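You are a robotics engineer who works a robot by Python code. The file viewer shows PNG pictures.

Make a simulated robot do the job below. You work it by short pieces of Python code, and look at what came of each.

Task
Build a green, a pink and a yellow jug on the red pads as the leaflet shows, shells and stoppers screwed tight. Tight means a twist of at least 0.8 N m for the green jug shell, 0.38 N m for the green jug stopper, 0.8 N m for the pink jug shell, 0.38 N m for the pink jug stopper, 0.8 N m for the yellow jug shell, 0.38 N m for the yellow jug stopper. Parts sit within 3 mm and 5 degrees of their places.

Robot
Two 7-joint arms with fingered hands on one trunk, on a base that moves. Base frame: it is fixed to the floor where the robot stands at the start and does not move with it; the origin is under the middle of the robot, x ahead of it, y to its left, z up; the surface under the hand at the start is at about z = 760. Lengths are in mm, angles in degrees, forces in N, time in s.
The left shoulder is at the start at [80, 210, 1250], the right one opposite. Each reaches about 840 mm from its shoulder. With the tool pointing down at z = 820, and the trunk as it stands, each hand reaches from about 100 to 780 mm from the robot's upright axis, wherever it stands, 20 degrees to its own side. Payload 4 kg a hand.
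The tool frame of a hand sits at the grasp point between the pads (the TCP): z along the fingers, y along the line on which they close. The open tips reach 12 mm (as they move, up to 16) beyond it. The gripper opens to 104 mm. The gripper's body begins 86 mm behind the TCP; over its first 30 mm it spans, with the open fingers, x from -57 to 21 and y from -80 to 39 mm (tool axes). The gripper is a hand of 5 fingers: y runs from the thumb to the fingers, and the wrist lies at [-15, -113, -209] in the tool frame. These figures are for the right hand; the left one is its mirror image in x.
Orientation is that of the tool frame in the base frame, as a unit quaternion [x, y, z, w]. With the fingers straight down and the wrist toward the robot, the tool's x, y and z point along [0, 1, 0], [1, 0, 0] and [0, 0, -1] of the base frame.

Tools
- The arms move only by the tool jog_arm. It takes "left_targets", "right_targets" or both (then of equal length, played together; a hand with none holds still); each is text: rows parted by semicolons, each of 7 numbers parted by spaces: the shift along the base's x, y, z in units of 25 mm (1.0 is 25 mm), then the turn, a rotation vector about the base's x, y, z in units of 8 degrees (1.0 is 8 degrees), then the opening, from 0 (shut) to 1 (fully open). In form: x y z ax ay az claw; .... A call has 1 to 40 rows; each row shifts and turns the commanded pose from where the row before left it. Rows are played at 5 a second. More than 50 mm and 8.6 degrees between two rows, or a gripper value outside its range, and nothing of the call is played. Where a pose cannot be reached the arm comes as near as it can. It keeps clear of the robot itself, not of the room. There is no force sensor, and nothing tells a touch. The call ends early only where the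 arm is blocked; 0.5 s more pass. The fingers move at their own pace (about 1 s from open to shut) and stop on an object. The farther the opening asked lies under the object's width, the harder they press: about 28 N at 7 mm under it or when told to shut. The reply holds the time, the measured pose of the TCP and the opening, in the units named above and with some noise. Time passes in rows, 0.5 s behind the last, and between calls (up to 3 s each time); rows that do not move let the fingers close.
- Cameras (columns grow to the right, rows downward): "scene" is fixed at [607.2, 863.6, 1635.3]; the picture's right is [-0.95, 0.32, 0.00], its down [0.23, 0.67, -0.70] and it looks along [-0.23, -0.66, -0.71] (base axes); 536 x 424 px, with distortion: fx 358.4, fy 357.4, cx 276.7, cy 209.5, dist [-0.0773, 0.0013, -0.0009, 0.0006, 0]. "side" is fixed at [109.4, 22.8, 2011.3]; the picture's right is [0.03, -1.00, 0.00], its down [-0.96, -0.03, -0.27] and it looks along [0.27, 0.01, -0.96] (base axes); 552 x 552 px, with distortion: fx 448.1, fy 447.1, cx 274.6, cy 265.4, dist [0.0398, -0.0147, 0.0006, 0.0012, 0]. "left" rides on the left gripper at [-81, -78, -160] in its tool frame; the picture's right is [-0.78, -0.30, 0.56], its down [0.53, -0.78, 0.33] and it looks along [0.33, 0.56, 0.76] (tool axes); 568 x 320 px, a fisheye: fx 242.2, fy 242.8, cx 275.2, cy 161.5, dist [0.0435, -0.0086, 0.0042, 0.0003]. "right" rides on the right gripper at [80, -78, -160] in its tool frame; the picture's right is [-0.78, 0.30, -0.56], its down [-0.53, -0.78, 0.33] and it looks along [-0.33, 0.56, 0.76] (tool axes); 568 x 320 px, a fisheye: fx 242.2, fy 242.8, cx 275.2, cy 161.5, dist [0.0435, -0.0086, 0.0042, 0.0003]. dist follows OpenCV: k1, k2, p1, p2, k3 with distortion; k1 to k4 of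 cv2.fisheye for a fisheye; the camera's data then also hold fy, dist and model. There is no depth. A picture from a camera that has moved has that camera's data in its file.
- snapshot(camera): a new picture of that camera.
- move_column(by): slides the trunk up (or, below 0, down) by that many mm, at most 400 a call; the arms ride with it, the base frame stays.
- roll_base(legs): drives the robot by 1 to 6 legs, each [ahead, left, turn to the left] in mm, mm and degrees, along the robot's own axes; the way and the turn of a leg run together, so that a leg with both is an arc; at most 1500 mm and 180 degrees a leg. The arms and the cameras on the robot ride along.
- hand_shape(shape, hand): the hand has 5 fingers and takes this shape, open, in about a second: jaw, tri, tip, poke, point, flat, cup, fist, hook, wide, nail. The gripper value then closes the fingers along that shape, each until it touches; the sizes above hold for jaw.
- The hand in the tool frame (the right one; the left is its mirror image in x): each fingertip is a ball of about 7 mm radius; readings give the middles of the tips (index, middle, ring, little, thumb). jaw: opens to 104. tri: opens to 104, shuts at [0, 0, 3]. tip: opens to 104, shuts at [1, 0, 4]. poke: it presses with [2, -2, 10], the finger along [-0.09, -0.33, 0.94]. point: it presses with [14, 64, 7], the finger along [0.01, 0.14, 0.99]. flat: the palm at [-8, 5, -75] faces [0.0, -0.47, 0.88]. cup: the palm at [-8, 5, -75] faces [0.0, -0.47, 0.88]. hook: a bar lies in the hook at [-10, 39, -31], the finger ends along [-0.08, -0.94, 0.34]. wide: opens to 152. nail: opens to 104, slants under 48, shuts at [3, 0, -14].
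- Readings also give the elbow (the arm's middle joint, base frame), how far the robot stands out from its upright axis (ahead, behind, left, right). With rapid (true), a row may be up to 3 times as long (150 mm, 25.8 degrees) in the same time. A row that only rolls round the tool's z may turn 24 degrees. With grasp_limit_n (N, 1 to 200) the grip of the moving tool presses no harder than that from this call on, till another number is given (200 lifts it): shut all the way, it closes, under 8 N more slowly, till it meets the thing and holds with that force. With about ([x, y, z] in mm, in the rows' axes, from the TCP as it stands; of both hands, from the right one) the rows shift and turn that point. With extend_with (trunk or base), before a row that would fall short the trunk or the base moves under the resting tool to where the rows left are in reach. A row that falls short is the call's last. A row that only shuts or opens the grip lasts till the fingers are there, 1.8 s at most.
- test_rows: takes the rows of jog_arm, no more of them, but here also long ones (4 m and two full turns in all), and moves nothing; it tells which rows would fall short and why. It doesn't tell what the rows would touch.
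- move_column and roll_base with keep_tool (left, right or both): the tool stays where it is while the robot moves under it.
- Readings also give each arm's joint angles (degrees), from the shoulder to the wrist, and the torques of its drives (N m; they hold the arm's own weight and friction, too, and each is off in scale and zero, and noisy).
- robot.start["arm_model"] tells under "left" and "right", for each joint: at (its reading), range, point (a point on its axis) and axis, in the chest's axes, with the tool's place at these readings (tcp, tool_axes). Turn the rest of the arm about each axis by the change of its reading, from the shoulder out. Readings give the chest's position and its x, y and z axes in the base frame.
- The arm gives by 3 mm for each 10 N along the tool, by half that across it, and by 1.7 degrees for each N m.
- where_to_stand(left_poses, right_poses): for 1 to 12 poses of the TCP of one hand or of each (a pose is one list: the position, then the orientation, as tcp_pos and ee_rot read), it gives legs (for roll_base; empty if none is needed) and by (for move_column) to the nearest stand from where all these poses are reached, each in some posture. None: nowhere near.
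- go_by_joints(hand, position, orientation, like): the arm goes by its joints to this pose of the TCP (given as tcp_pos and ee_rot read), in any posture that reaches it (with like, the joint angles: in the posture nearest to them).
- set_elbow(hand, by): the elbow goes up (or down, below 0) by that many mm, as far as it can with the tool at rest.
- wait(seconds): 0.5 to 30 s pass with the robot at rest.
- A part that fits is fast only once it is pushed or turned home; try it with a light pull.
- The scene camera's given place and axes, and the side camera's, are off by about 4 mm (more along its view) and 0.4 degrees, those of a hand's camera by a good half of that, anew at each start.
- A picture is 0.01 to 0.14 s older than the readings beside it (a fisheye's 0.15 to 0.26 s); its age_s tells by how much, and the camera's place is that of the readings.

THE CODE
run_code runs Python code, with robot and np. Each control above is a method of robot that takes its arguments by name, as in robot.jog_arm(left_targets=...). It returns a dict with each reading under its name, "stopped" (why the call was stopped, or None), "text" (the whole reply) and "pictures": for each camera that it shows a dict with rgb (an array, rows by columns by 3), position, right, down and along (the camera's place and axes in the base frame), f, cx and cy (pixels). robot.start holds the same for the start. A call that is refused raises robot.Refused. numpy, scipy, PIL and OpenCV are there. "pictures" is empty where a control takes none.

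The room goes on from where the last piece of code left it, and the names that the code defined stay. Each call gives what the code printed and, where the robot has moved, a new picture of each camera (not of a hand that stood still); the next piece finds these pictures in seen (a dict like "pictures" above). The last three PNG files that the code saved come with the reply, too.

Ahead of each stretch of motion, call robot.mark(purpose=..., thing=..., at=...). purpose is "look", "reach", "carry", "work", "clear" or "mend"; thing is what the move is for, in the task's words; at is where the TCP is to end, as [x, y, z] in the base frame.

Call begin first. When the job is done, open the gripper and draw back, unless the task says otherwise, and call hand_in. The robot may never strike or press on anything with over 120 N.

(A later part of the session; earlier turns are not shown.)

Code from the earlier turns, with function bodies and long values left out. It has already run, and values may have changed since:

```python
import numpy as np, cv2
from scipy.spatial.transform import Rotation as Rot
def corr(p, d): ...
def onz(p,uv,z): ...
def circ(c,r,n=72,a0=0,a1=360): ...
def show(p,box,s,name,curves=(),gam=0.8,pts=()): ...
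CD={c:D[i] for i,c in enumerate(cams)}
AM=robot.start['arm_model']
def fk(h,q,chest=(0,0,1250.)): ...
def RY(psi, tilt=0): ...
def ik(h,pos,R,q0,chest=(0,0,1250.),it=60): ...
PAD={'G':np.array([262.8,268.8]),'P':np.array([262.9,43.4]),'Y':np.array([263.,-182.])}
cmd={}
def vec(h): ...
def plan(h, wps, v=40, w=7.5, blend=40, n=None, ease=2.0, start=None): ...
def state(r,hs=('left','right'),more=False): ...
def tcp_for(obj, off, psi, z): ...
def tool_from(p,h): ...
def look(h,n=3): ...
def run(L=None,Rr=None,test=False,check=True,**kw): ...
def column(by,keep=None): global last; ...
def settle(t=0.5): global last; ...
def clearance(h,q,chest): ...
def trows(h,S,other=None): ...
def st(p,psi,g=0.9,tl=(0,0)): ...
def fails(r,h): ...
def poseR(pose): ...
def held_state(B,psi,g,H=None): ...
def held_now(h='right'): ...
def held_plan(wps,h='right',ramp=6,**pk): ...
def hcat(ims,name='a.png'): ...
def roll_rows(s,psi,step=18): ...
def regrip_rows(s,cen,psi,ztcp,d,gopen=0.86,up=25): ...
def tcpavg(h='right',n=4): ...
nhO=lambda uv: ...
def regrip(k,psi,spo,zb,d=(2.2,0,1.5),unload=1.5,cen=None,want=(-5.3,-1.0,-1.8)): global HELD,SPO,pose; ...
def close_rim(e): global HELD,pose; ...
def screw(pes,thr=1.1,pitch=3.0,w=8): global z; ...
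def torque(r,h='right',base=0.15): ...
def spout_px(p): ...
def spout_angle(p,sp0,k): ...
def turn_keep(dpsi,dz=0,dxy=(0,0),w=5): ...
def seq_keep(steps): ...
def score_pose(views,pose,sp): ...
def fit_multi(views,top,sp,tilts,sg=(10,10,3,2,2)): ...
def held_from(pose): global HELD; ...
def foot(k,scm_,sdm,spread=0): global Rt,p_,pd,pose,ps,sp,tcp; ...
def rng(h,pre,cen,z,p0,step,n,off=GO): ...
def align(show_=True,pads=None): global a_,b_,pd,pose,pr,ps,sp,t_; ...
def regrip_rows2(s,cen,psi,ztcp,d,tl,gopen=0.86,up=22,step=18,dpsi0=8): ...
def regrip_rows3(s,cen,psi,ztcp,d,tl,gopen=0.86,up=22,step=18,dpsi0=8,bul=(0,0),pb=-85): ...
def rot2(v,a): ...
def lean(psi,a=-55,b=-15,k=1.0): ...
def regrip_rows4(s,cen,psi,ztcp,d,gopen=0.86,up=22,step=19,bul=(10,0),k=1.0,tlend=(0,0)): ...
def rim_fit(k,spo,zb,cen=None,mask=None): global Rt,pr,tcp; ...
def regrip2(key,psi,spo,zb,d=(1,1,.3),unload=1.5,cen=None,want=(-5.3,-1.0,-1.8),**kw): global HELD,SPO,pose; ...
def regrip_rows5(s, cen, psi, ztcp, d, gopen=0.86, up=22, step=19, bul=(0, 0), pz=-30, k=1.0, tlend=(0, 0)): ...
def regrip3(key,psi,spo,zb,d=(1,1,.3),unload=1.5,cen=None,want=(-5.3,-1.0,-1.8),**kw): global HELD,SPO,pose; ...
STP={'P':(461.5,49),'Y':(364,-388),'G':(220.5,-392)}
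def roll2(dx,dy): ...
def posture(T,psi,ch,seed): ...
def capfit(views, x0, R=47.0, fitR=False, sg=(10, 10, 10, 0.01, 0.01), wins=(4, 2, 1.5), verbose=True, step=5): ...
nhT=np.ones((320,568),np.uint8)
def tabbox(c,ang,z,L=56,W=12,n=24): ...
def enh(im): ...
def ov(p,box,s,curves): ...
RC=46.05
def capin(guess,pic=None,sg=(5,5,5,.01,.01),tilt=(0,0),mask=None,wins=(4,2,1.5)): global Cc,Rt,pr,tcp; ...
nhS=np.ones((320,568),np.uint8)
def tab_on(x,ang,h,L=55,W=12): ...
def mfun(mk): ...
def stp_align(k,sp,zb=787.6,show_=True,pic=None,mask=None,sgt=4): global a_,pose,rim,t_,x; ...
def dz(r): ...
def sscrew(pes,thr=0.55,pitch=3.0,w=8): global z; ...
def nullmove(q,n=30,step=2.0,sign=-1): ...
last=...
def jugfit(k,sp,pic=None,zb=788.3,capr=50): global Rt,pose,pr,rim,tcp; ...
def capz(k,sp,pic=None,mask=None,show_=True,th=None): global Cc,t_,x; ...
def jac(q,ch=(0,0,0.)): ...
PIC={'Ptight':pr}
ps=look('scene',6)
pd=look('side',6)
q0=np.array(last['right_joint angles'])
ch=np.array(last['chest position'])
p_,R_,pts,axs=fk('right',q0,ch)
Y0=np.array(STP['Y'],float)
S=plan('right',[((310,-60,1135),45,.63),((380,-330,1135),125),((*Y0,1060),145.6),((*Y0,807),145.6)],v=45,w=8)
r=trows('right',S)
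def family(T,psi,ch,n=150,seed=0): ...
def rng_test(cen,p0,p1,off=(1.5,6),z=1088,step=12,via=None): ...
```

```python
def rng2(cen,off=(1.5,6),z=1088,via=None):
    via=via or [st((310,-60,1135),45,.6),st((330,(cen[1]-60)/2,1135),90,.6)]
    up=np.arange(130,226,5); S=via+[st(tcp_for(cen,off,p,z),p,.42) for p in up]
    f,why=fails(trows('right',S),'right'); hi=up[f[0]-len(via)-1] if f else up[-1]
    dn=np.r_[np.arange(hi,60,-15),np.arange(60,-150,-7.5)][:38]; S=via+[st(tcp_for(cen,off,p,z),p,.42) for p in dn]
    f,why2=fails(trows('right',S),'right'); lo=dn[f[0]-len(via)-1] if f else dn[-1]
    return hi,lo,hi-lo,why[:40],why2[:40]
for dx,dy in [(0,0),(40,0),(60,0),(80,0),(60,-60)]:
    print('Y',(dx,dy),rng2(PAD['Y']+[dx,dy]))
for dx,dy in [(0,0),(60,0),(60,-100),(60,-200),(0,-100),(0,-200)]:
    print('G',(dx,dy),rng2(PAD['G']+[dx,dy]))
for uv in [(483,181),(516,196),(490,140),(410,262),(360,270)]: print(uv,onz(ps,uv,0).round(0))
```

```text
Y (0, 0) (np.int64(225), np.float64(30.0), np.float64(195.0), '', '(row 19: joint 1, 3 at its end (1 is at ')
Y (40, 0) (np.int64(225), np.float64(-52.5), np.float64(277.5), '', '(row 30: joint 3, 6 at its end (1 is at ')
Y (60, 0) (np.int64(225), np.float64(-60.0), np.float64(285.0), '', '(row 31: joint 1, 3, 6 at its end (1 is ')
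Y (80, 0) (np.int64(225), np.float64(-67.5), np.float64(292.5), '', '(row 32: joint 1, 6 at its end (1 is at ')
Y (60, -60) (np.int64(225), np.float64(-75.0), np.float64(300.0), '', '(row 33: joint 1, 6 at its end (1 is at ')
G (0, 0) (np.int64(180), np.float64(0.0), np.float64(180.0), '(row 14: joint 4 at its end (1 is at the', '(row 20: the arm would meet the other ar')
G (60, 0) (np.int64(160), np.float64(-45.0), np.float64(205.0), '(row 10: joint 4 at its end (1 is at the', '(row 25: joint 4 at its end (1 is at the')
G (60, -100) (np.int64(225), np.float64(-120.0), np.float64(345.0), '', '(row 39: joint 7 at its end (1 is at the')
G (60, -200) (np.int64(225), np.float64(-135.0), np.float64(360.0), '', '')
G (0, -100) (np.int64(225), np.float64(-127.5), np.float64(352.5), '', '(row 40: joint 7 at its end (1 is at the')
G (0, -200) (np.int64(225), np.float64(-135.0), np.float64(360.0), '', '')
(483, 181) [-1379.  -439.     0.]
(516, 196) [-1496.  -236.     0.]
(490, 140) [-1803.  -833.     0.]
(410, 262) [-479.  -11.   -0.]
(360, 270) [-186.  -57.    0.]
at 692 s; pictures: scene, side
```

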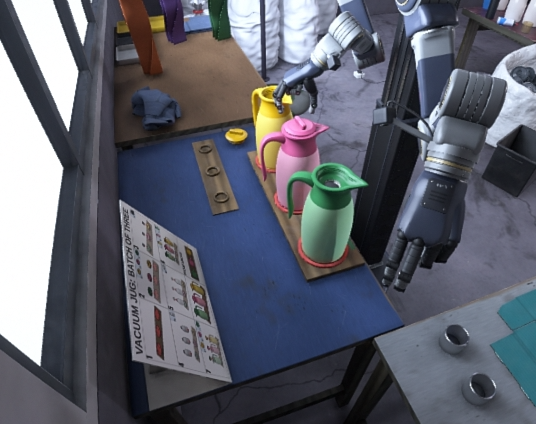

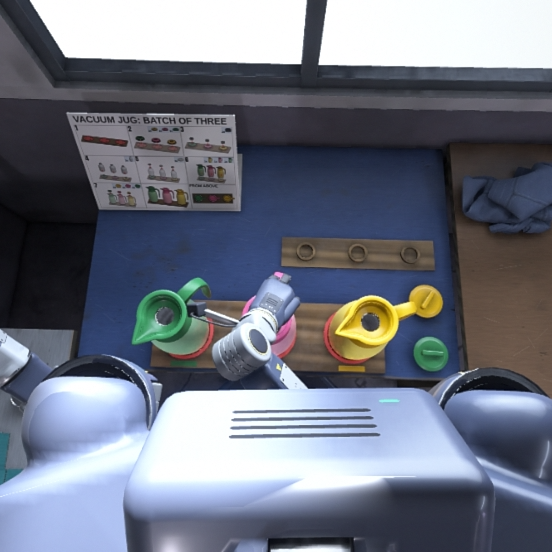

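```python
Y0=np.array([363.5,-387.5])
tY=tcp_for(Y0,(0,0),145.6,990)+[0,-1.5,0]
S=plan('right',[((302,10,1120),52,.63),((345,-160,1120),102),((372,-385,1110),140),(tY,145.6)],v=42,w=8,blend=60)
print(len(S)); r=trows('right',S); print(r['text'][:300])
# my own track of the posture, for clearance
q=q0.copy()
for s in S[::3]:
    q,e=ik('right',s[:3],RY(s[3]),q,ch); print(s[:4].round(0),q.round(0),clearance('right',q,ch)[0])
```

```text
26
every row is in reach
right fingertips at the last pose, as now bent (base frame): [[325.0, -371.0, 982.0], [335.0, -357.0, 982.0], [383.0, -371.0, 1041.0], [391.0, -361.0, 1048.0], [398.0, -411.0, 984.0]]
[ 275.   40. 1126.  -23.] [  50.  -28. -109.  109.  -64.  -99.   59.] {'upper': 'Y 216', 'elbow': 'Y 200', 'fore': 'P 203', 'wrist': 'P 223', 'cam': 'P 200'}
[ 283.   31. 1125.   -1.] [  41.  -14. -101.  118.  -45.  -95.   45.] {'upper': 'Y 168', 'elbow': 'Y 152', 'fore': 'Y 172', 'wrist': 'P 221', 'cam': 'P 195'}
[ 291.   21. 1123.   22.] [  43.   17. -109.  125.  -10.  -94.   46.] {'upper': 'Y 102', 'elbow': 'Y 86', 'fore': 'Y 110', 'wrist': 'P 221', 'cam': 'P 192'}
[ 302.    1. 1121.   46.] [  54.   36. -111.  127.   17.  -76.   29.] {'upper': 'Y 163', 'elbow': 'Y 147', 'fore': 'Y 157', 'wrist': 'Y 217', 'cam': 'P 191'}
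[ 317.  -48. 1120.   69.] [  62.   56. -110.  123.   54.  -57.   -4.] {'upper': 'Y 264', 'elbow': 'Y 248', 'fore': 'Y 212', 'wrist': 'Y 213', 'cam': 'Y 193'}
[ 337. -129. 1120.   93.] [  68.   69. -106.  110.   94.  -59.  -55.] {'upper': 'Y 321', 'elbow': 'Y 317', 'fore': 'Y 228', 'wrist': 'Y 219', 'cam': 'Y 188'}
[ 354. -239. 1116.  115.] [  70.   73. -102.   93.  109.  -81.  -95.] {'upper': 'Y 335', 'elbow': 'Y 338', 'fore': 'Y 265', 'wrist': 'Y 256', 'cam': 'Y 214'}
[ 368. -360. 1104.  136.] [  67.   76. -102.   71.  109.  -99. -131.] {'upper': 'Y 342', 'elbow': 'Y 349', 'fore': 'Y 313', 'wrist': 'Y 309', 'cam': 'Y 296'}
[ 364. -389. 1000.  145.] [  60.   67. -109.   54.  101.  -94. -150.] {'upper': 'Y 306', 'elbow': 'Y 296', 'fore': 'Y 259', 'wrist': 'Y 259', 'cam': 'Y 272'}
at 692 s; pictures: scene, side
```

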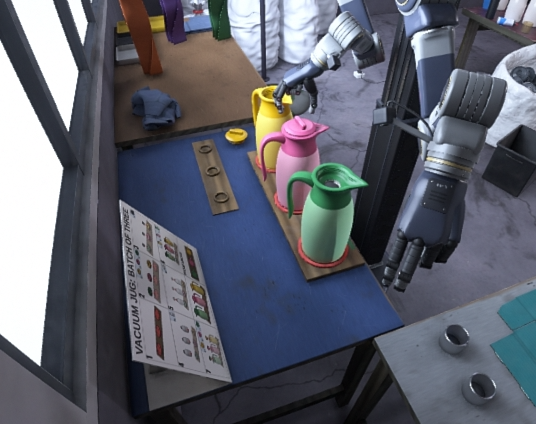

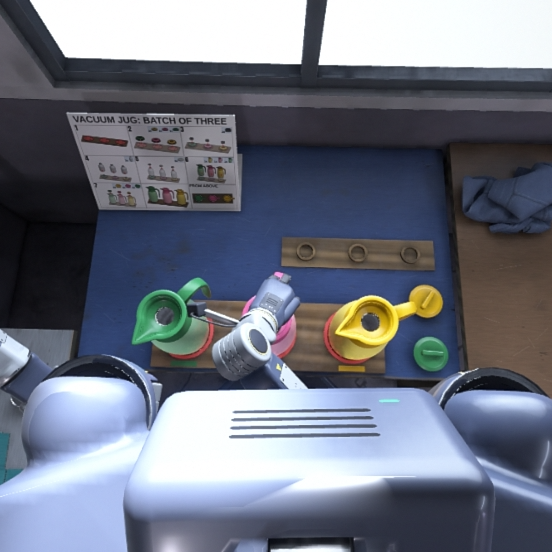

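```python
tY=np.array([363.5,-389,962.])
S=plan('right',[((302,10,1120),52,.63),((345,-160,1120),102),((374,-390,1110),141),(tY,145.6)],v=42,w=8,blend=60)
robot.mark(purpose='reach',thing='yellow jug stopper',at=[363.5,-388,807])
r=run(None,S,quiet=True); state(r,('right',),True)
chn=np.array(r['chest position'])+[0,0,-100]
print(clearance('right',np.array(r['right_joint angles']),chn),clearance('left',np.array(r['left_joint angles']),chn))
```

```text
["right joints allow a turn about the tool's z of: [130.0, -30.0]"]
right t 698.8 pos [ 362.8 -386.6  957.7] cmd [ 363.5 -389.   962. ] dpos [-0.7  2.4 -4.3] psi 145.6 drot [-0.57  0.09 -0.57] w 65.2 elb [207.5, -442.6, 1324.7]
   tips [[7.7, 40.1, 4.2], [-8.9, 39.5, 3.5], [-25.0, -7.6, -55.0], [-36.5, -8.6, -62.7], [0.0, -41.9, 1.9]] 
   q [57.4, 62.0, -108.7, 46.7, 97.9, -90.7, -153.3] tq [0.44, 13.45, 2.77, 1.71, 0.41, -0.83, -0.02] chest [0.8, 3.1, 1457.8]
({'upper': 'Y 203', 'elbow': 'Y 198', 'fore': 'Y 187', 'wrist': 'Y 220', 'cam': 'Y 253'}, array([ 206.75, -444.44, 1222.47])) ({'upper': 'G 113', 'elbow': 'G 97', 'fore': 'G 122', 'wrist': 'G 284', 'cam': 'G 248'}, array([  83.6 ,  384.18, 1112.55]))
at 699 s; pictures: scene, right, side
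```

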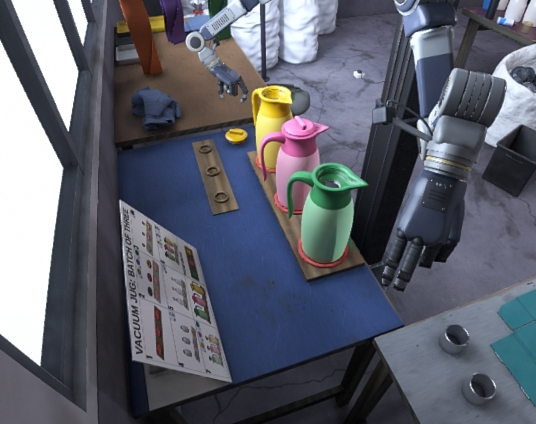

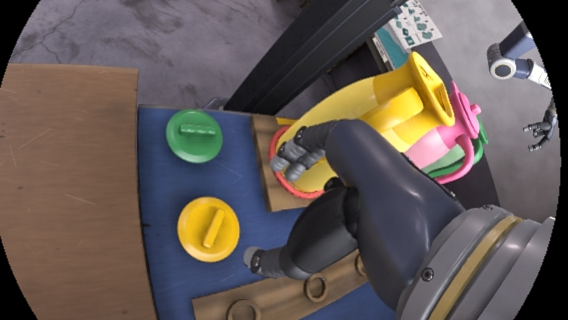

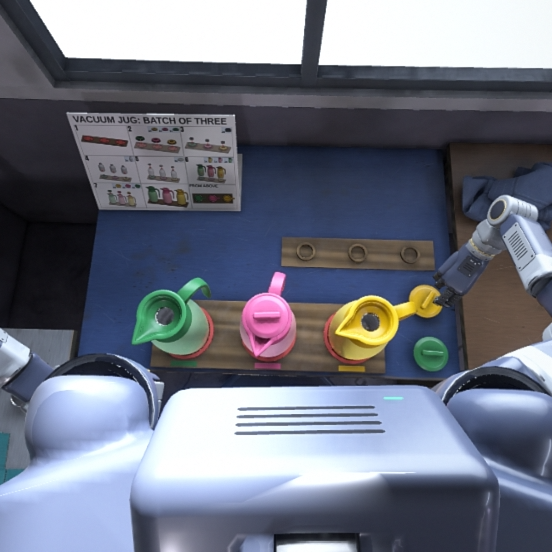

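```python
settle(); pr=look('right',8); PIC['overY']=pr; pd=look('side',6); PIC['side_P']=pd
tcp,Rt=tool_from(corr(pr,-CD['right']),'right')[:2]
XS={}
for k,th in (('Y',145.6),('G',87.3)):
    XS[k],Cc=capfit([(pr,nhT)],np.r_[STP[k],789.2,0,0],R=RC,sg=(10,10,.01,.01,.01))
a=show(pr,(155,100,255,270),6,None,[circ(XS['Y'][:3],RC),circ(XS['G'][:3],RC),tabbox(XS['Y'],145.6,806.5,55),tabbox(XS['G'],87.3,806.5,55)],0.9)
b=show(pr,(400,50,500,190),7,None,[],0.9)
hcat([a,b])
r=column(-105)
```

```text
cap [ 364.12 -384.73  789.2    -0.     -0.     46.05] sd [0.09 0.09 0.01 0.01 0.01 0.  ] n [72] med 0.33
cap [ 220.4  -388.39  789.2    -0.     -0.     46.05] sd [0.13 0.13 0.01 0.01 0.01 0.  ] n [68] med 0.66
left t 701.2 pos [ 330.7  618.8 1096.1] cmd [ 325.69  617.61 1094.  ] dpos [5.01 1.19 2.1 ] psi 45.2 drot [ 0.03  0.36 -0.23] w 81.6 elb [83.0, 383.0, 1106.7]
right t 701.2 pos [ 362.6 -388.9  853.8] cmd [ 363.5 -389.   857. ] dpos [-0.9  0.1 -3.2] psi 145.6 drot [-0.57  0.09 -0.42] w 65.2 elb [207.4, -442.8, 1219.3]
chest [0.1, 3.2, 1355.8] [-729.0, 111.0]
at 701 s; pictures: scene, right, left, side, a.png
```

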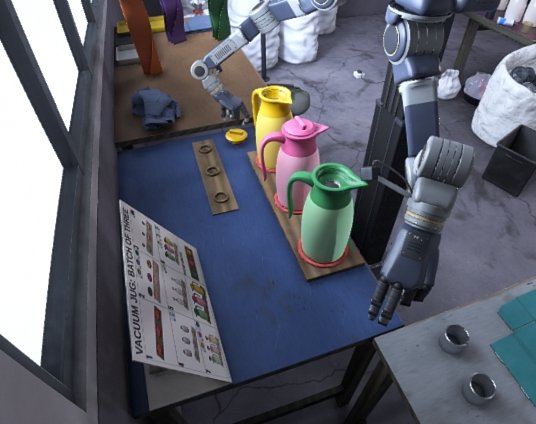

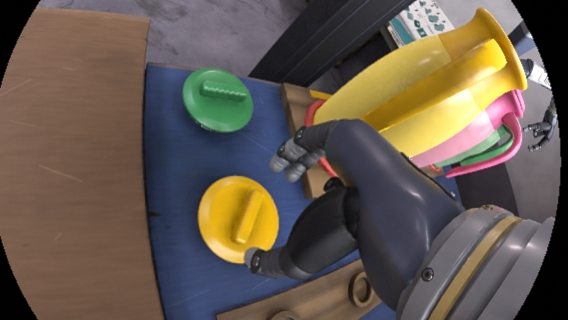

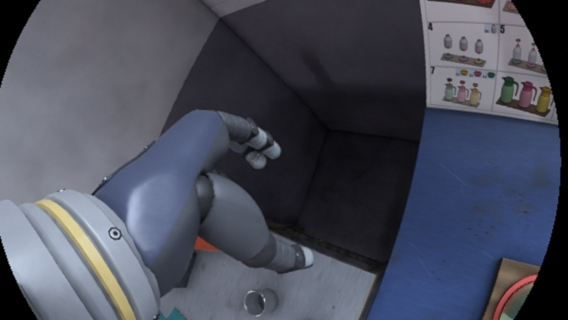

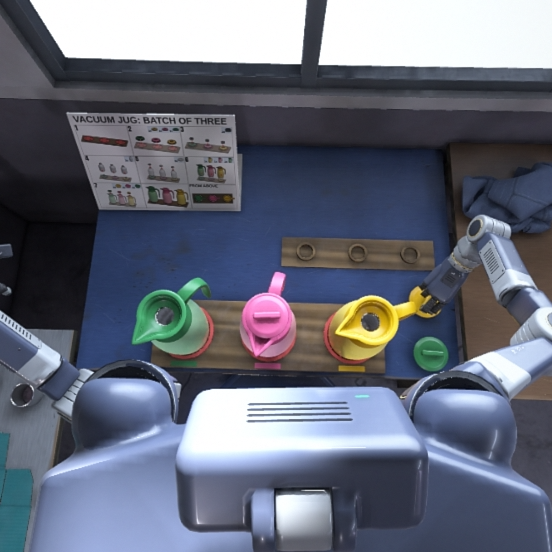

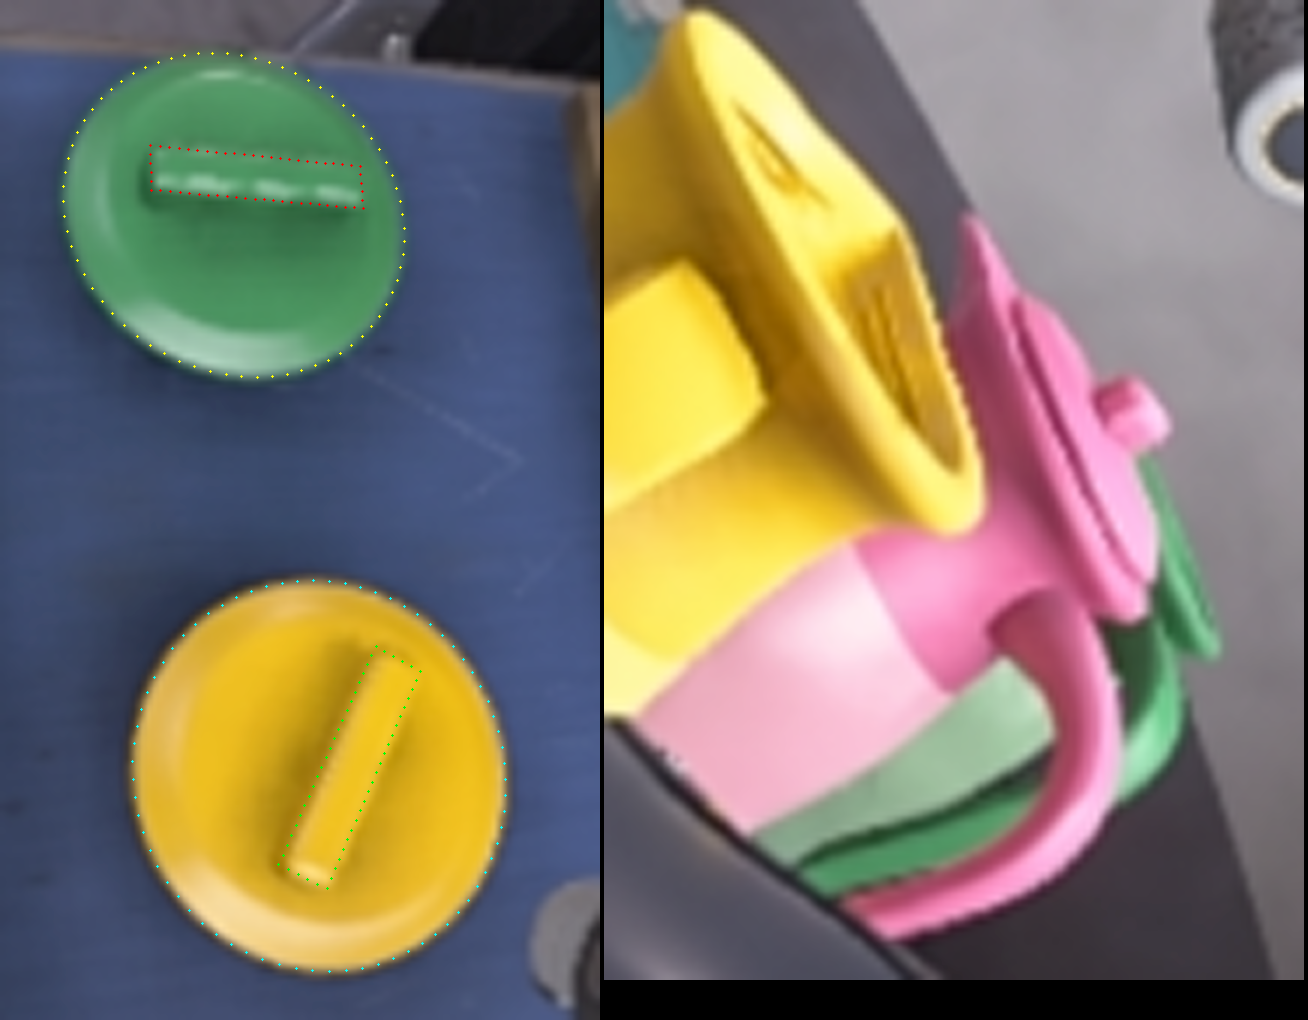

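```python
settle(); pr=look('right',8); tcp,Rt=tool_from(corr(pr,-CD['right']),'right')[:2]
xY,Cc=capfit([(pr,nhT)],np.r_[363.5,-387,789.2,0,0],R=RC,sg=(10,10,.01,.01,.01))
x2,_=capfit([(pr,nhT)],np.r_[363.5,-387,789.2,0,0],R=RC,sg=(10,10,10,.01,.01))
d=tcp-cmd['right']['p']; print('tcp',tcp.round(1),'real-cmd',d.round(1),'in tool',(Rt.T@(xY[:3]-tcp)).round(1),(Rt.T@(x2[:3]-tcp)).round(1))
print('rot err',np.degrees(Rot.from_matrix(Rt@RY(145.6).T).as_rotvec()).round(2))
hcat([show(pr,(185,165,305,285),8,None,[Cc,tabbox(xY,145.6,806.5,55)],0.9)])
```

```text
cap [ 362.76 -385.56  789.2    -0.     -0.     46.05] sd [0.1  0.08 0.01 0.01 0.01 0.  ] n [59] med 0.50
cap [ 362.59 -385.2   788.35    0.     -0.     46.05] sd [0.08 0.13 0.28 0.01 0.01 0.  ] n [59] med 0.30
tcp [ 362.9 -390.   851.9] real-cmd [-0.6 -1.  -5.1] in tool [-4.2  2.9 62.7] [-4.4  3.2 63.5]
rot err [-0.65  0.17 -0.48]
at 702 s; pictures: scene, side, a.png
```

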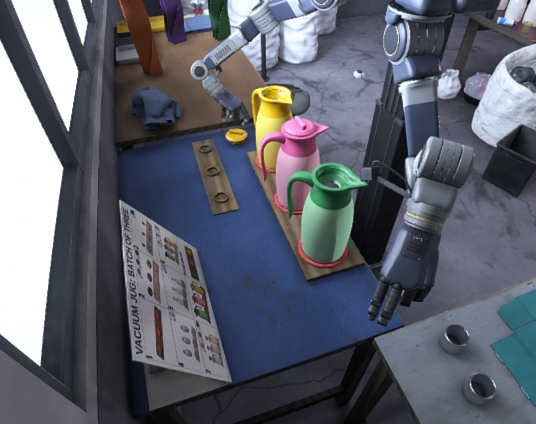

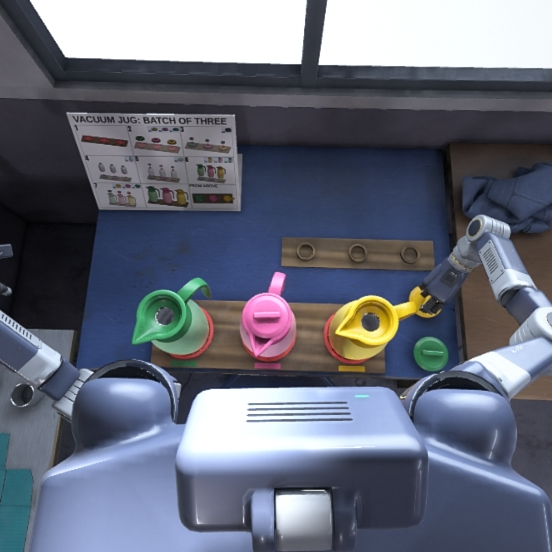

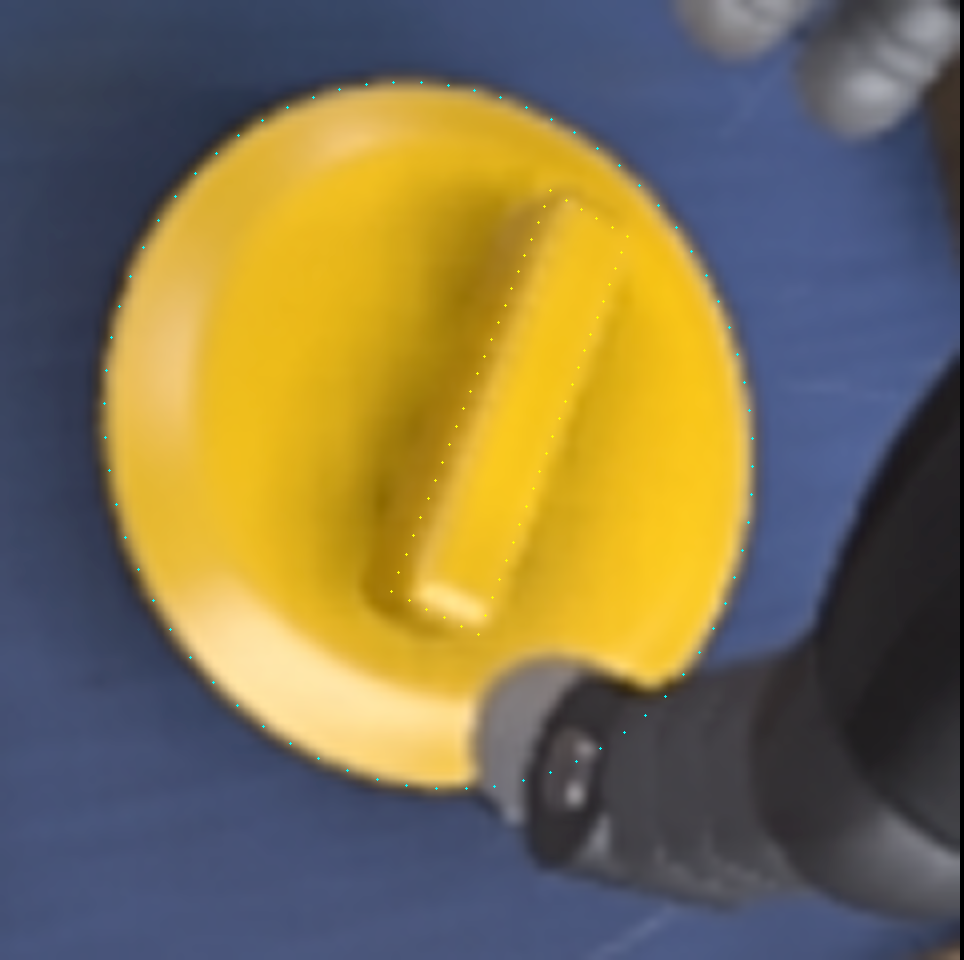

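```python
cen=(xY[:2]+x2[:2])/2
T=tcp_for(cen,(-0.6,1.5),145.6,788.8+18.2)-d
S=plan('right',[(T+[0,0,18],146.0,None,(0.6,-0.15)),(T,)],v=16,w=4,blend=10)
r=run(None,S,quiet=True); r=settle(); state(r,('right',),True)
x,t_=capin((-0.6,1.5,18),sg=(5,5,5,.01,.01))
hcat([show(pr,(190,140,340,290),7,None,[Cc,tabbox(x,145.6,x[2]+17.5,55)],0.9)])
```

```text
["right joints allow a turn about the tool's z of: [130.0, -20.0]"]
right t 703.7 pos [ 362.8 -384.7  807.7] cmd [ 364.19 -385.74  812.08] dpos [-1.39  1.04 -4.38] psi 146.0 drot [-0.24  0.21 -0.46] w 65.2 elb [224.3, -417.4, 1194.5]
   tips [[7.7, 40.1, 4.2], [-8.9, 39.5, 3.5], [-25.0, -7.6, -55.0], [-36.5, -8.6, -62.7], [0.0, -41.9, 1.9]] 
   q [51.1, 56.6, -107.7, 34.0, 98.0, -87.7, -160.6] tq [0.11, 13.47, 2.22, 1.02, 0.4, -0.87, -0.03] chest [0.5, 3.4, 1355.8]
cap [ 365.13 -384.26  790.19    0.     -0.     46.05] sd [0.21 0.29 0.55 0.01 0.01 0.  ] n [38] med 0.38
cap in tool [-1.4 -0.7 17.1] tcp-cmd [-0.5  0.6 -4.8]
at 704 s; pictures: scene, right, side, a.png
```

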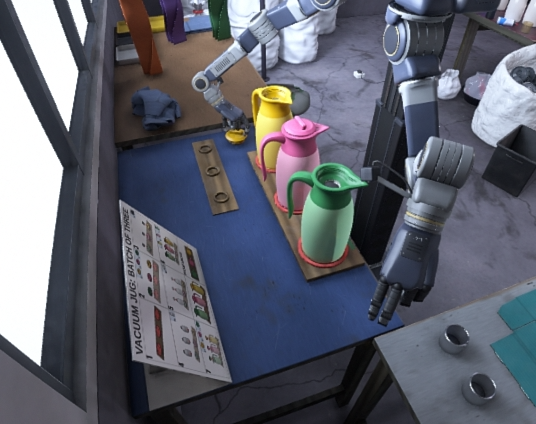

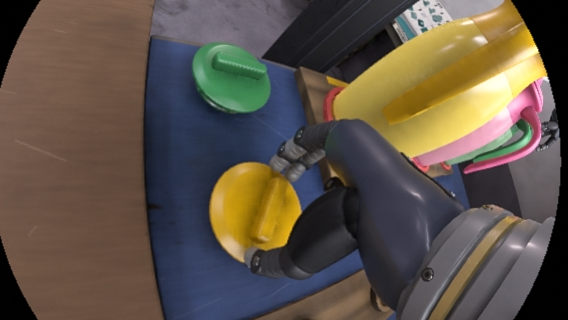

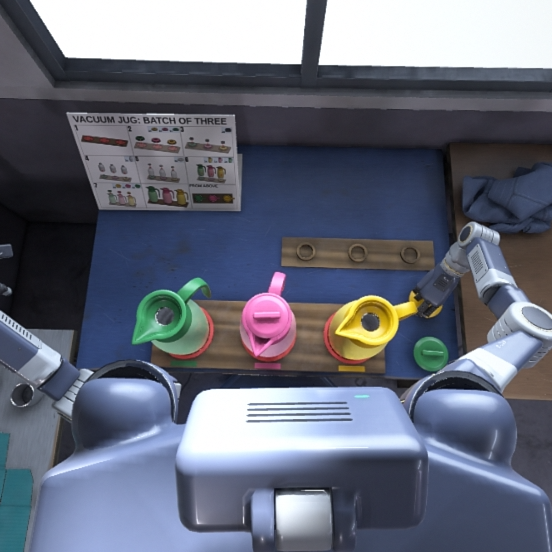

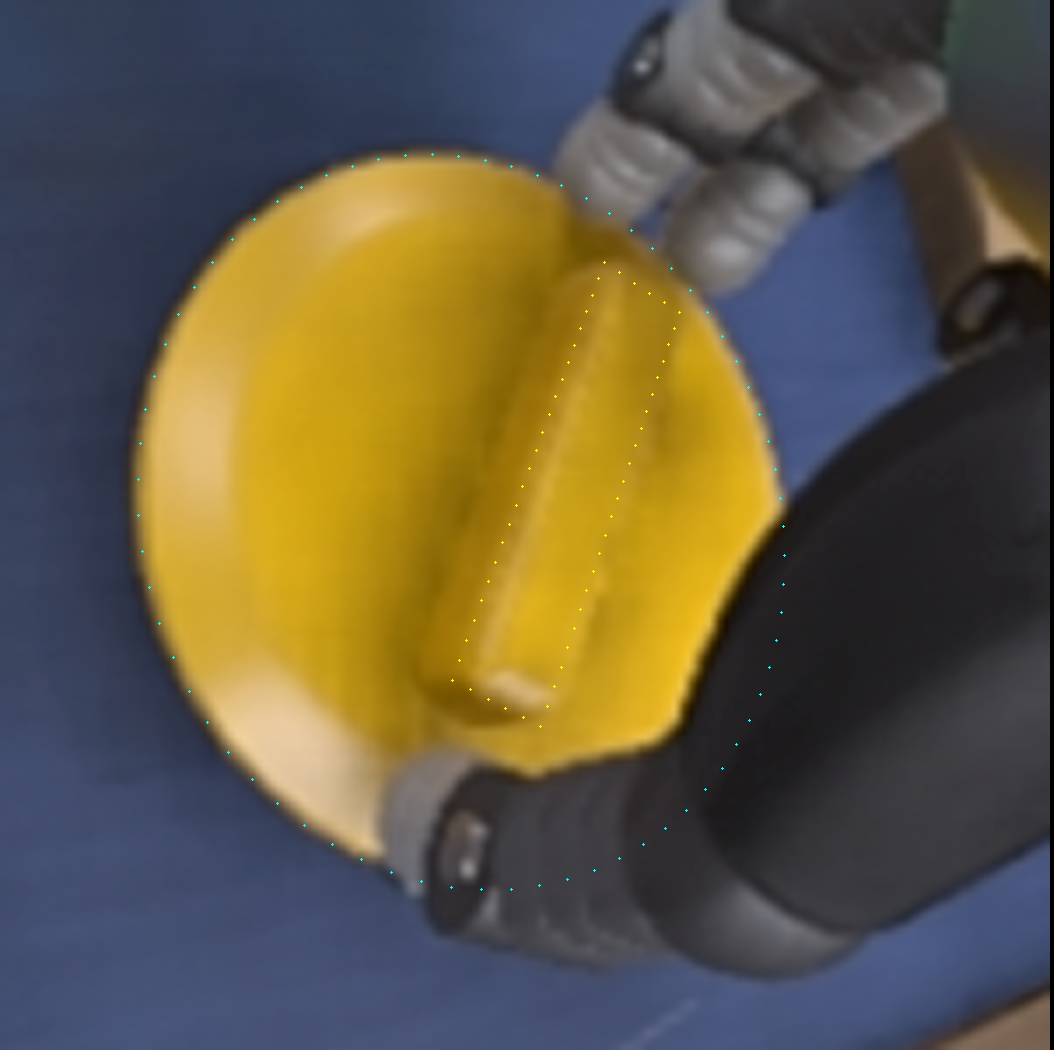

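```python
s=vec('right'); s[:3]+=RY(145.6)@[-1.0,-1.3,0]
s1=s.copy(); s1[4]=0.42
S=np.array([s,s1,s1,s1])
r=run(None,S,quiet=True); state(r,('right',),True)
robot.mark(purpose='carry',thing='yellow jug stopper',at=[262,-181,1088])
S=plan('right',[(s1[:3]+[0,0,14],)],v=8,ease=1)
r=run(None,S,quiet=True); r=settle(); state(r,('right',),True)
x,t_=capin((0,4,18),sg=(5,5,5,4,4),mask=nhS); a_=Rt.T@poseR(x)[:,2]; print('axis',np.degrees(a_[:2]).round(1))
hcat([show(pr,(190,140,340,290),7,None,[Cc,tab_on(x,145.6,17.5)],0.9)])
```

```text
["right joints allow a turn about the tool's z of: [130.0, -20.0]"]
right t 705.3 pos [ 365.3 -384.4  808.4] cmd [ 365.83 -385.65  812.08] dpos [-0.53  1.25 -3.68] psi 146.0 drot [-0.14  0.27 -0.46] w 48.0 elb [225.3, -417.9, 1197.9]
   tips [[9.5, 37.2, 3.7], [-8.7, 28.0, 3.0], [-25.6, -6.1, -64.0], [-35.9, -6.7, -68.4], [1.2, -28.6, 3.0]] 
   q [50.7, 56.6, -107.5, 33.3, 98.1, -87.9, -160.9] tq [-0.21, 12.35, 1.57, 1.03, 0.29, -0.56, -0.01] chest [0.4, 3.4, 1355.8]
["right joints allow a turn about the tool's z of: [130.0, -20.0]"]
right t 706.9 pos [ 366.4 -385.   822.2] cmd [ 365.83 -385.65  826.08] dpos [ 0.57  0.65 -3.88] psi 146.0 drot [-0.24  0.21 -0.46] w 46.0 elb [218.0, -423.3, 1204.3]
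   tips [[9.7, 37.5, 4.9], [-8.8, 25.2, 3.3], [-24.4, -3.8, -66.7], [-37.3, -4.9, -70.2], [-0.4, -29.8, 3.0]] 
   q [52.8, 58.0, -107.5, 37.3, 97.5, -88.8, -158.8] tq [0.41, 12.69, 2.13, 1.29, 0.4, -0.82, -0.06] chest [0.5, 3.3, 1355.8]
cap [ 359.97 -382.64  801.74    1.67   -0.88   46.05] sd [0.15 0.29 0.63 0.43 0.6  0.  ] n [41] med 0.27
cap in tool [ 0.5  5.1 20. ] tcp-cmd [-1.4  0.4 -4.4]
axis [ 1.6 -0.1]
at 707 s; pictures: scene, right, side, a.png
```

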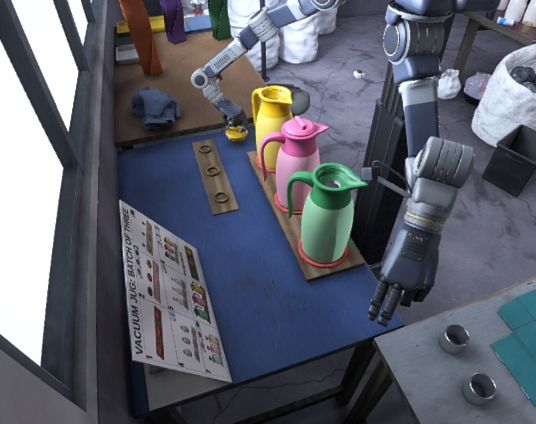

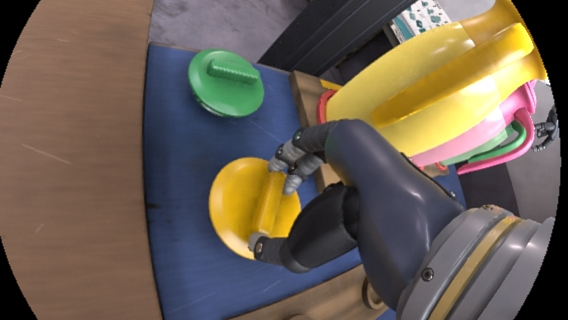

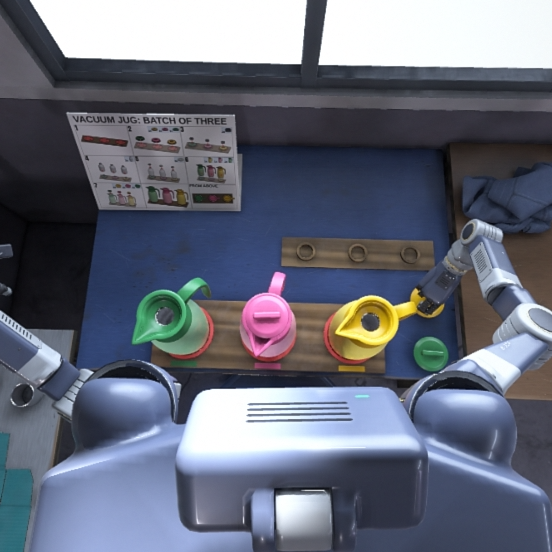

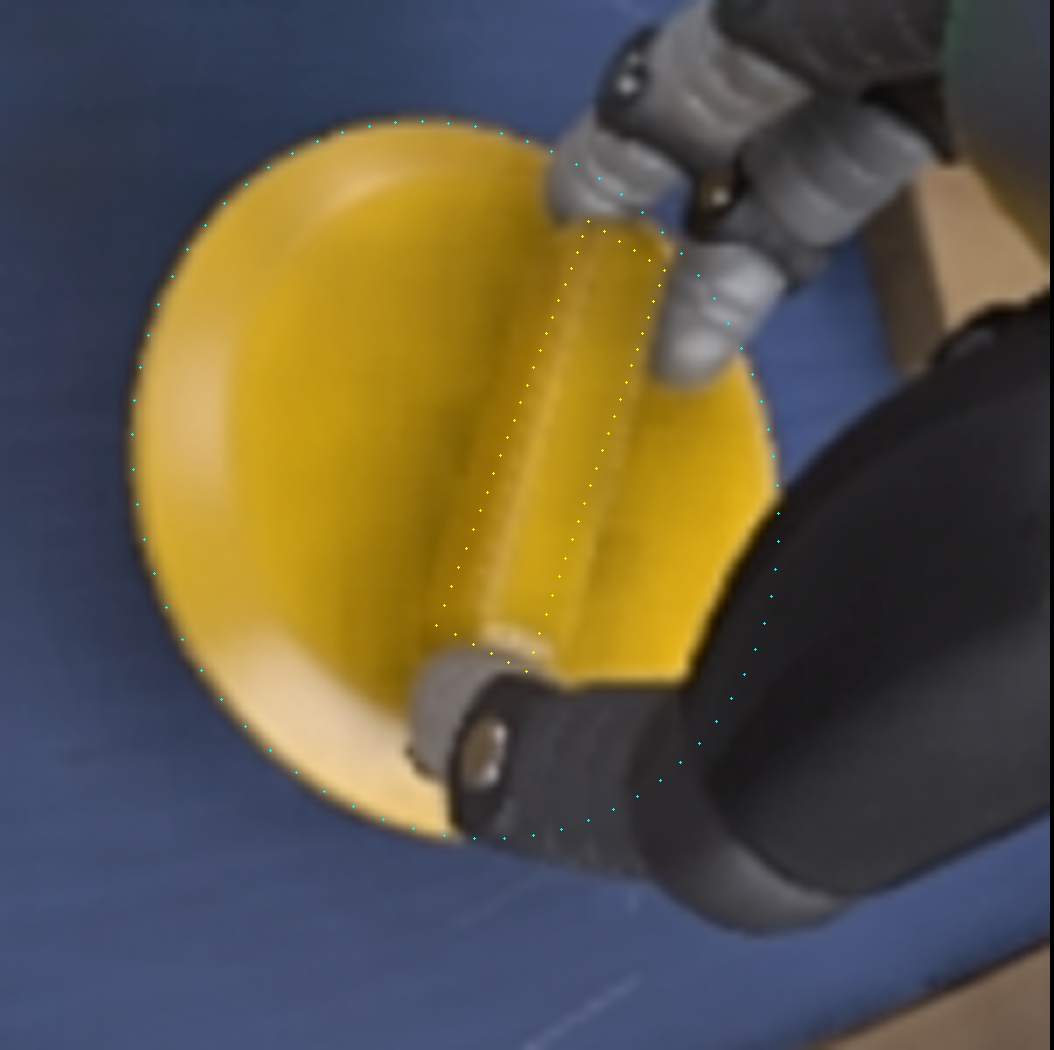

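```python
HELD=dict(bot=np.array([0.8,5.3,19.5]),a=np.array([0,0,-1.]))
r=column(105)
B=np.array([PAD['Y'][0]+60,PAD['Y'][1]-1,1108.])
S=held_plan([((372,-388,1105),152),((B[0]+8,B[1]-30,1112),190),(B,200)],v=32,w=6,blend=50)
print(len(S),trows('right',S)['text'][:200]); print(S[::2].round(0))
```

```text
left t 708.7 pos [ 331.3  619.7 1200.3] cmd [ 325.69  617.61 1199.  ] dpos [5.61 2.09 1.3 ] psi 45.2 drot [-0.08  0.41 -0.23] w 81.6 elb [85.3, 385.1, 1212.7]
right t 708.7 pos [ 366.3 -384.8  925.6] cmd [ 365.83 -385.65  931.08] dpos [ 0.47  0.85 -5.48] psi 146.0 drot [-0.24  0.21 -0.46] w 46.4 elb [218.3, -427.9, 1307.9]
chest [2.0, 2.9, 1459.4] [-834.0, 6.0]
16 every row is in reach
right fingertips at the last pose, as now bent (base frame): [[294.0, -200.0, 1119.0], [299.0, -179.0, 1120.0], [321.0, -154.0, 1189.0], [318.0, -142.0, 1193.0], [355.0, -169.0, 
[[ 366. -386.  939.  146.    0.    0.   -0.]
 [ 369. -387.  992.  148.    0.    0.   -0.]
 [ 373. -388. 1053.  150.    0.    0.   -0.]
 [ 374. -378. 1112.  154.    0.    0.    0.]
 [ 362. -326. 1127.  166.    0.    0.    0.]
 [ 350. -272. 1129.  177.    0.    0.    0.]
 [ 337. -220. 1131.  189.    0.    0.    0.]
 [ 328. -184. 1128.  199.    0.    0.    0.]]
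at 709 s; pictures: scene, right, left, side
```

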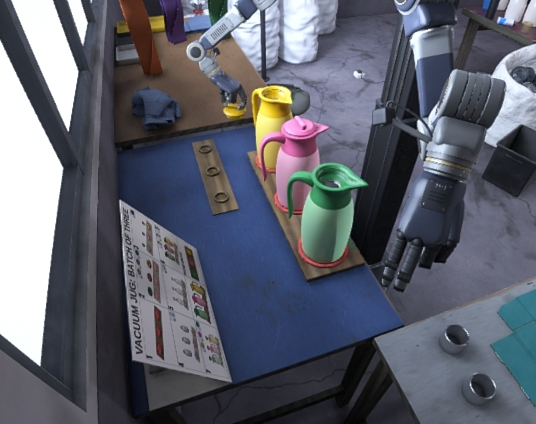

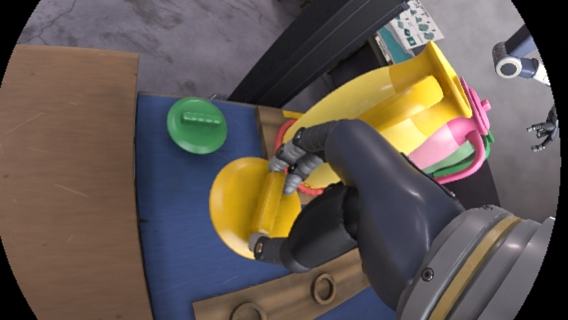

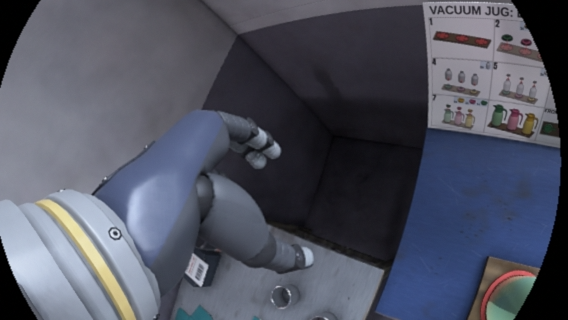

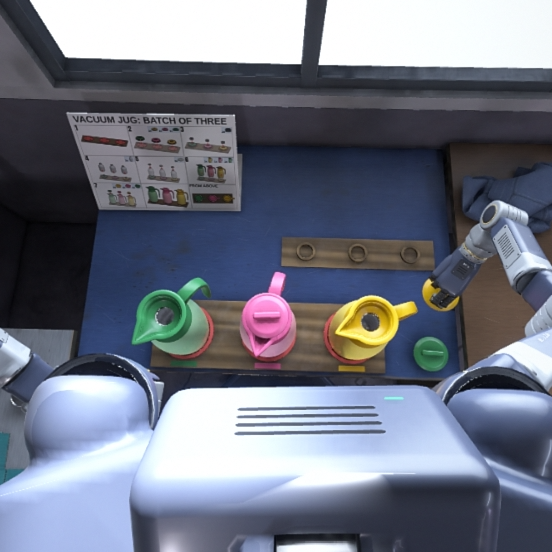

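```python
B[2]=1110
S=held_plan([((372,-388,1106),152),((B[0]+8,B[1]-30,1113),190),(B,200)],v=32,w=6,blend=50)
Tt=[held_state((B[0],B[1],1070),p,.42) for p in np.arange(200,-46,-10)]
r=trows('right',list(S[1::2])+Tt); print(r['text'][:220])
if 'every row is in reach' in r['text']:
    r=run(None,S,quiet=True); state(r,('right',),True)
    r=roll2(-60,0); print(r['robot x, y, heading'])
    state(r,('right',),True); print(held_now())
```

```text
every row is in reach
right fingertips at the last pose, as now bent (base frame): [[352.0, -196.0, 1081.0], [331.0, -202.0, 1082.0], [298.0, -195.0, 1151.0], [289.0, -204.0, 1155.0], [294.0, -159.0, 1082.0]]
["right joints allow a turn about the tool's z of: [250.0, -60.0]"]
right t 713.0 pos [ 326.9 -180.5 1123.8] cmd [ 326.94 -179.72 1129.5 ] dpos [-0.04 -0.78 -5.7 ] psi 200.0 drot [-0.45 -0.24 -0.21] w 47.1 elb [309.6, -394.8, 1414.5]
   tips [[7.5, 37.4, 4.1], [-9.6, 25.4, 3.2], [-24.4, -3.8, -66.7], [-37.3, -4.9, -70.2], [0.5, -29.0, 2.4]] 
   q [34.9, 80.8, -107.4, 95.1, 103.3, -101.4, -137.6] tq [0.52, 11.5, 3.95, 1.86, 0.77, -0.63, 0.01] chest [1.7, 4.3, 1456.6]
base [1.1 4.2 0.1] -> [-63.6   2.9  -0.2]
left t 714.6 pos [ 264.2  620.7 1202.6] cmd [ 260.99  616.31 1199.  ] dpos [3.21 4.39 3.6 ] psi 45.2 drot [-0.11  0.04 -0.23] w 81.6 elb [24.6, 388.4, 1212.4]
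right t 714.6 pos [ 261.4 -179.9 1125.3] cmd [ 262.24 -181.02 1129.5 ] dpos [-0.84  1.12 -4.2 ] psi 200.0 drot [-0.23 -0.54 -0.21] w 46.5 elb [249.7, -392.7, 1414.4]
left t 715.1 pos [ 269.6  619.4 1201.6] cmd [ 265.13  618.86 1199.  ] dpos [4.47 0.54 2.6 ] psi 45.3 drot [-0.08  0.41 -0.49] w 81.6 elb [19.7, 386.3, 1208.8]
right t 715.1 pos [ 266.3 -178.5 1124.4] cmd [ 266.91 -180.25 1129.5 ] dpos [-0.61  1.75 -5.1 ] psi 199.9 drot [-0.2  -0.28 -0.17] w 46.5 elb [250.2, -393.5, 1413.8]
[-57.6, 4.7, 1457.3]
[-61.1, 2.9, -0.1]
right t 715.1 pos [ 266.3 -178.5 1124.4] cmd [ 266.91 -180.25 1129.5 ] dpos [-0.61  1.75 -5.1 ] psi 199.9 drot [-0.2  -0.28 -0.17] w 46.5 elb [250.2, -393.5, 1413.8]
   tips [[7.5, 37.4, 4.1], [-8.8, 25.8, 4.2], [-24.4, -3.8, -66.7], [-37.3, -4.9, -70.2], [0.5, -29.0, 2.4]] 
   q [35.0, 80.8, -107.3, 95.2, 103.2, -101.4, -137.5] tq [0.78, 11.33, 3.87, 1.61, 0.67, -0.6, 0.03] chest [-57.6, 4.7, 1457.3]
[ 262.2 -182.8 1110. ]
at 715 s; pictures: scene, right, left, side
```

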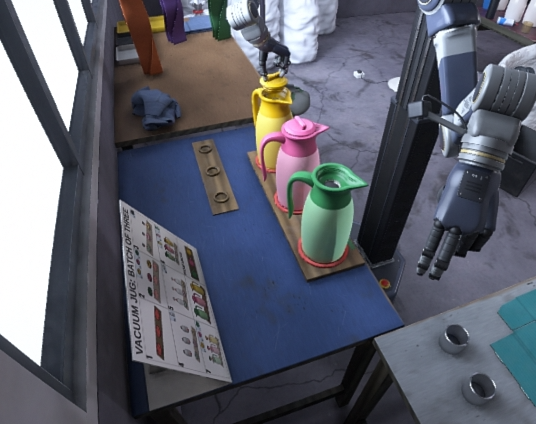

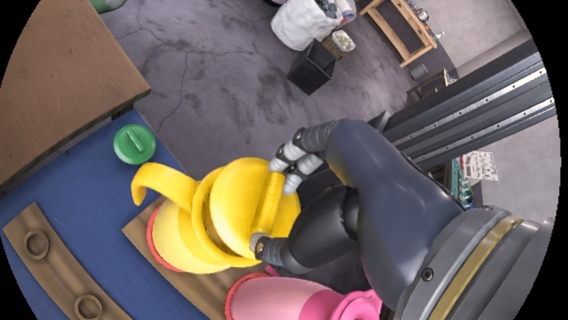

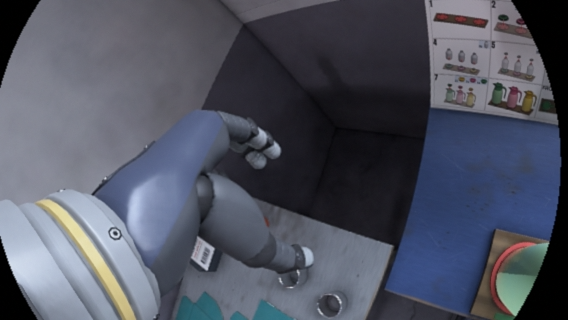

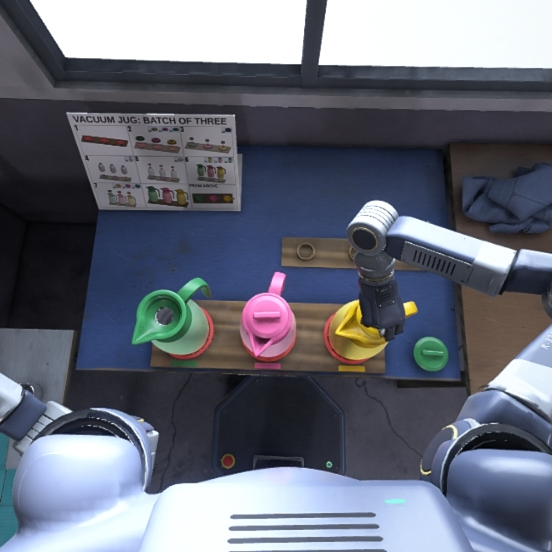

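```python
stp_align('Y',112,zb=788.0)
```

```text
cap [ 262.21 -182.29 1103.56   -0.2     0.3    46.05] sd [0.36 0.15 0.73 0.48 0.69 0.  ] n [39] med 0.45
cap in tool [-0.1  5.4 20.3] tcp-cmd [ 0.2 -0.2 -5.6]
axis in tool [ 0.3 -0.6]
shell [ 260.53 -179.83  790.13    0.21   -0.12] sd [0.24 0.26 0.77 0.08 0.09] n [80] med 0.32
score 0.78 rim [ 260.  -180.8 1063.4] cap-rim [ 2.2 -1.4 40.1] tilt [-0.2  0.3]
at 715 s; pictures: a.png
```

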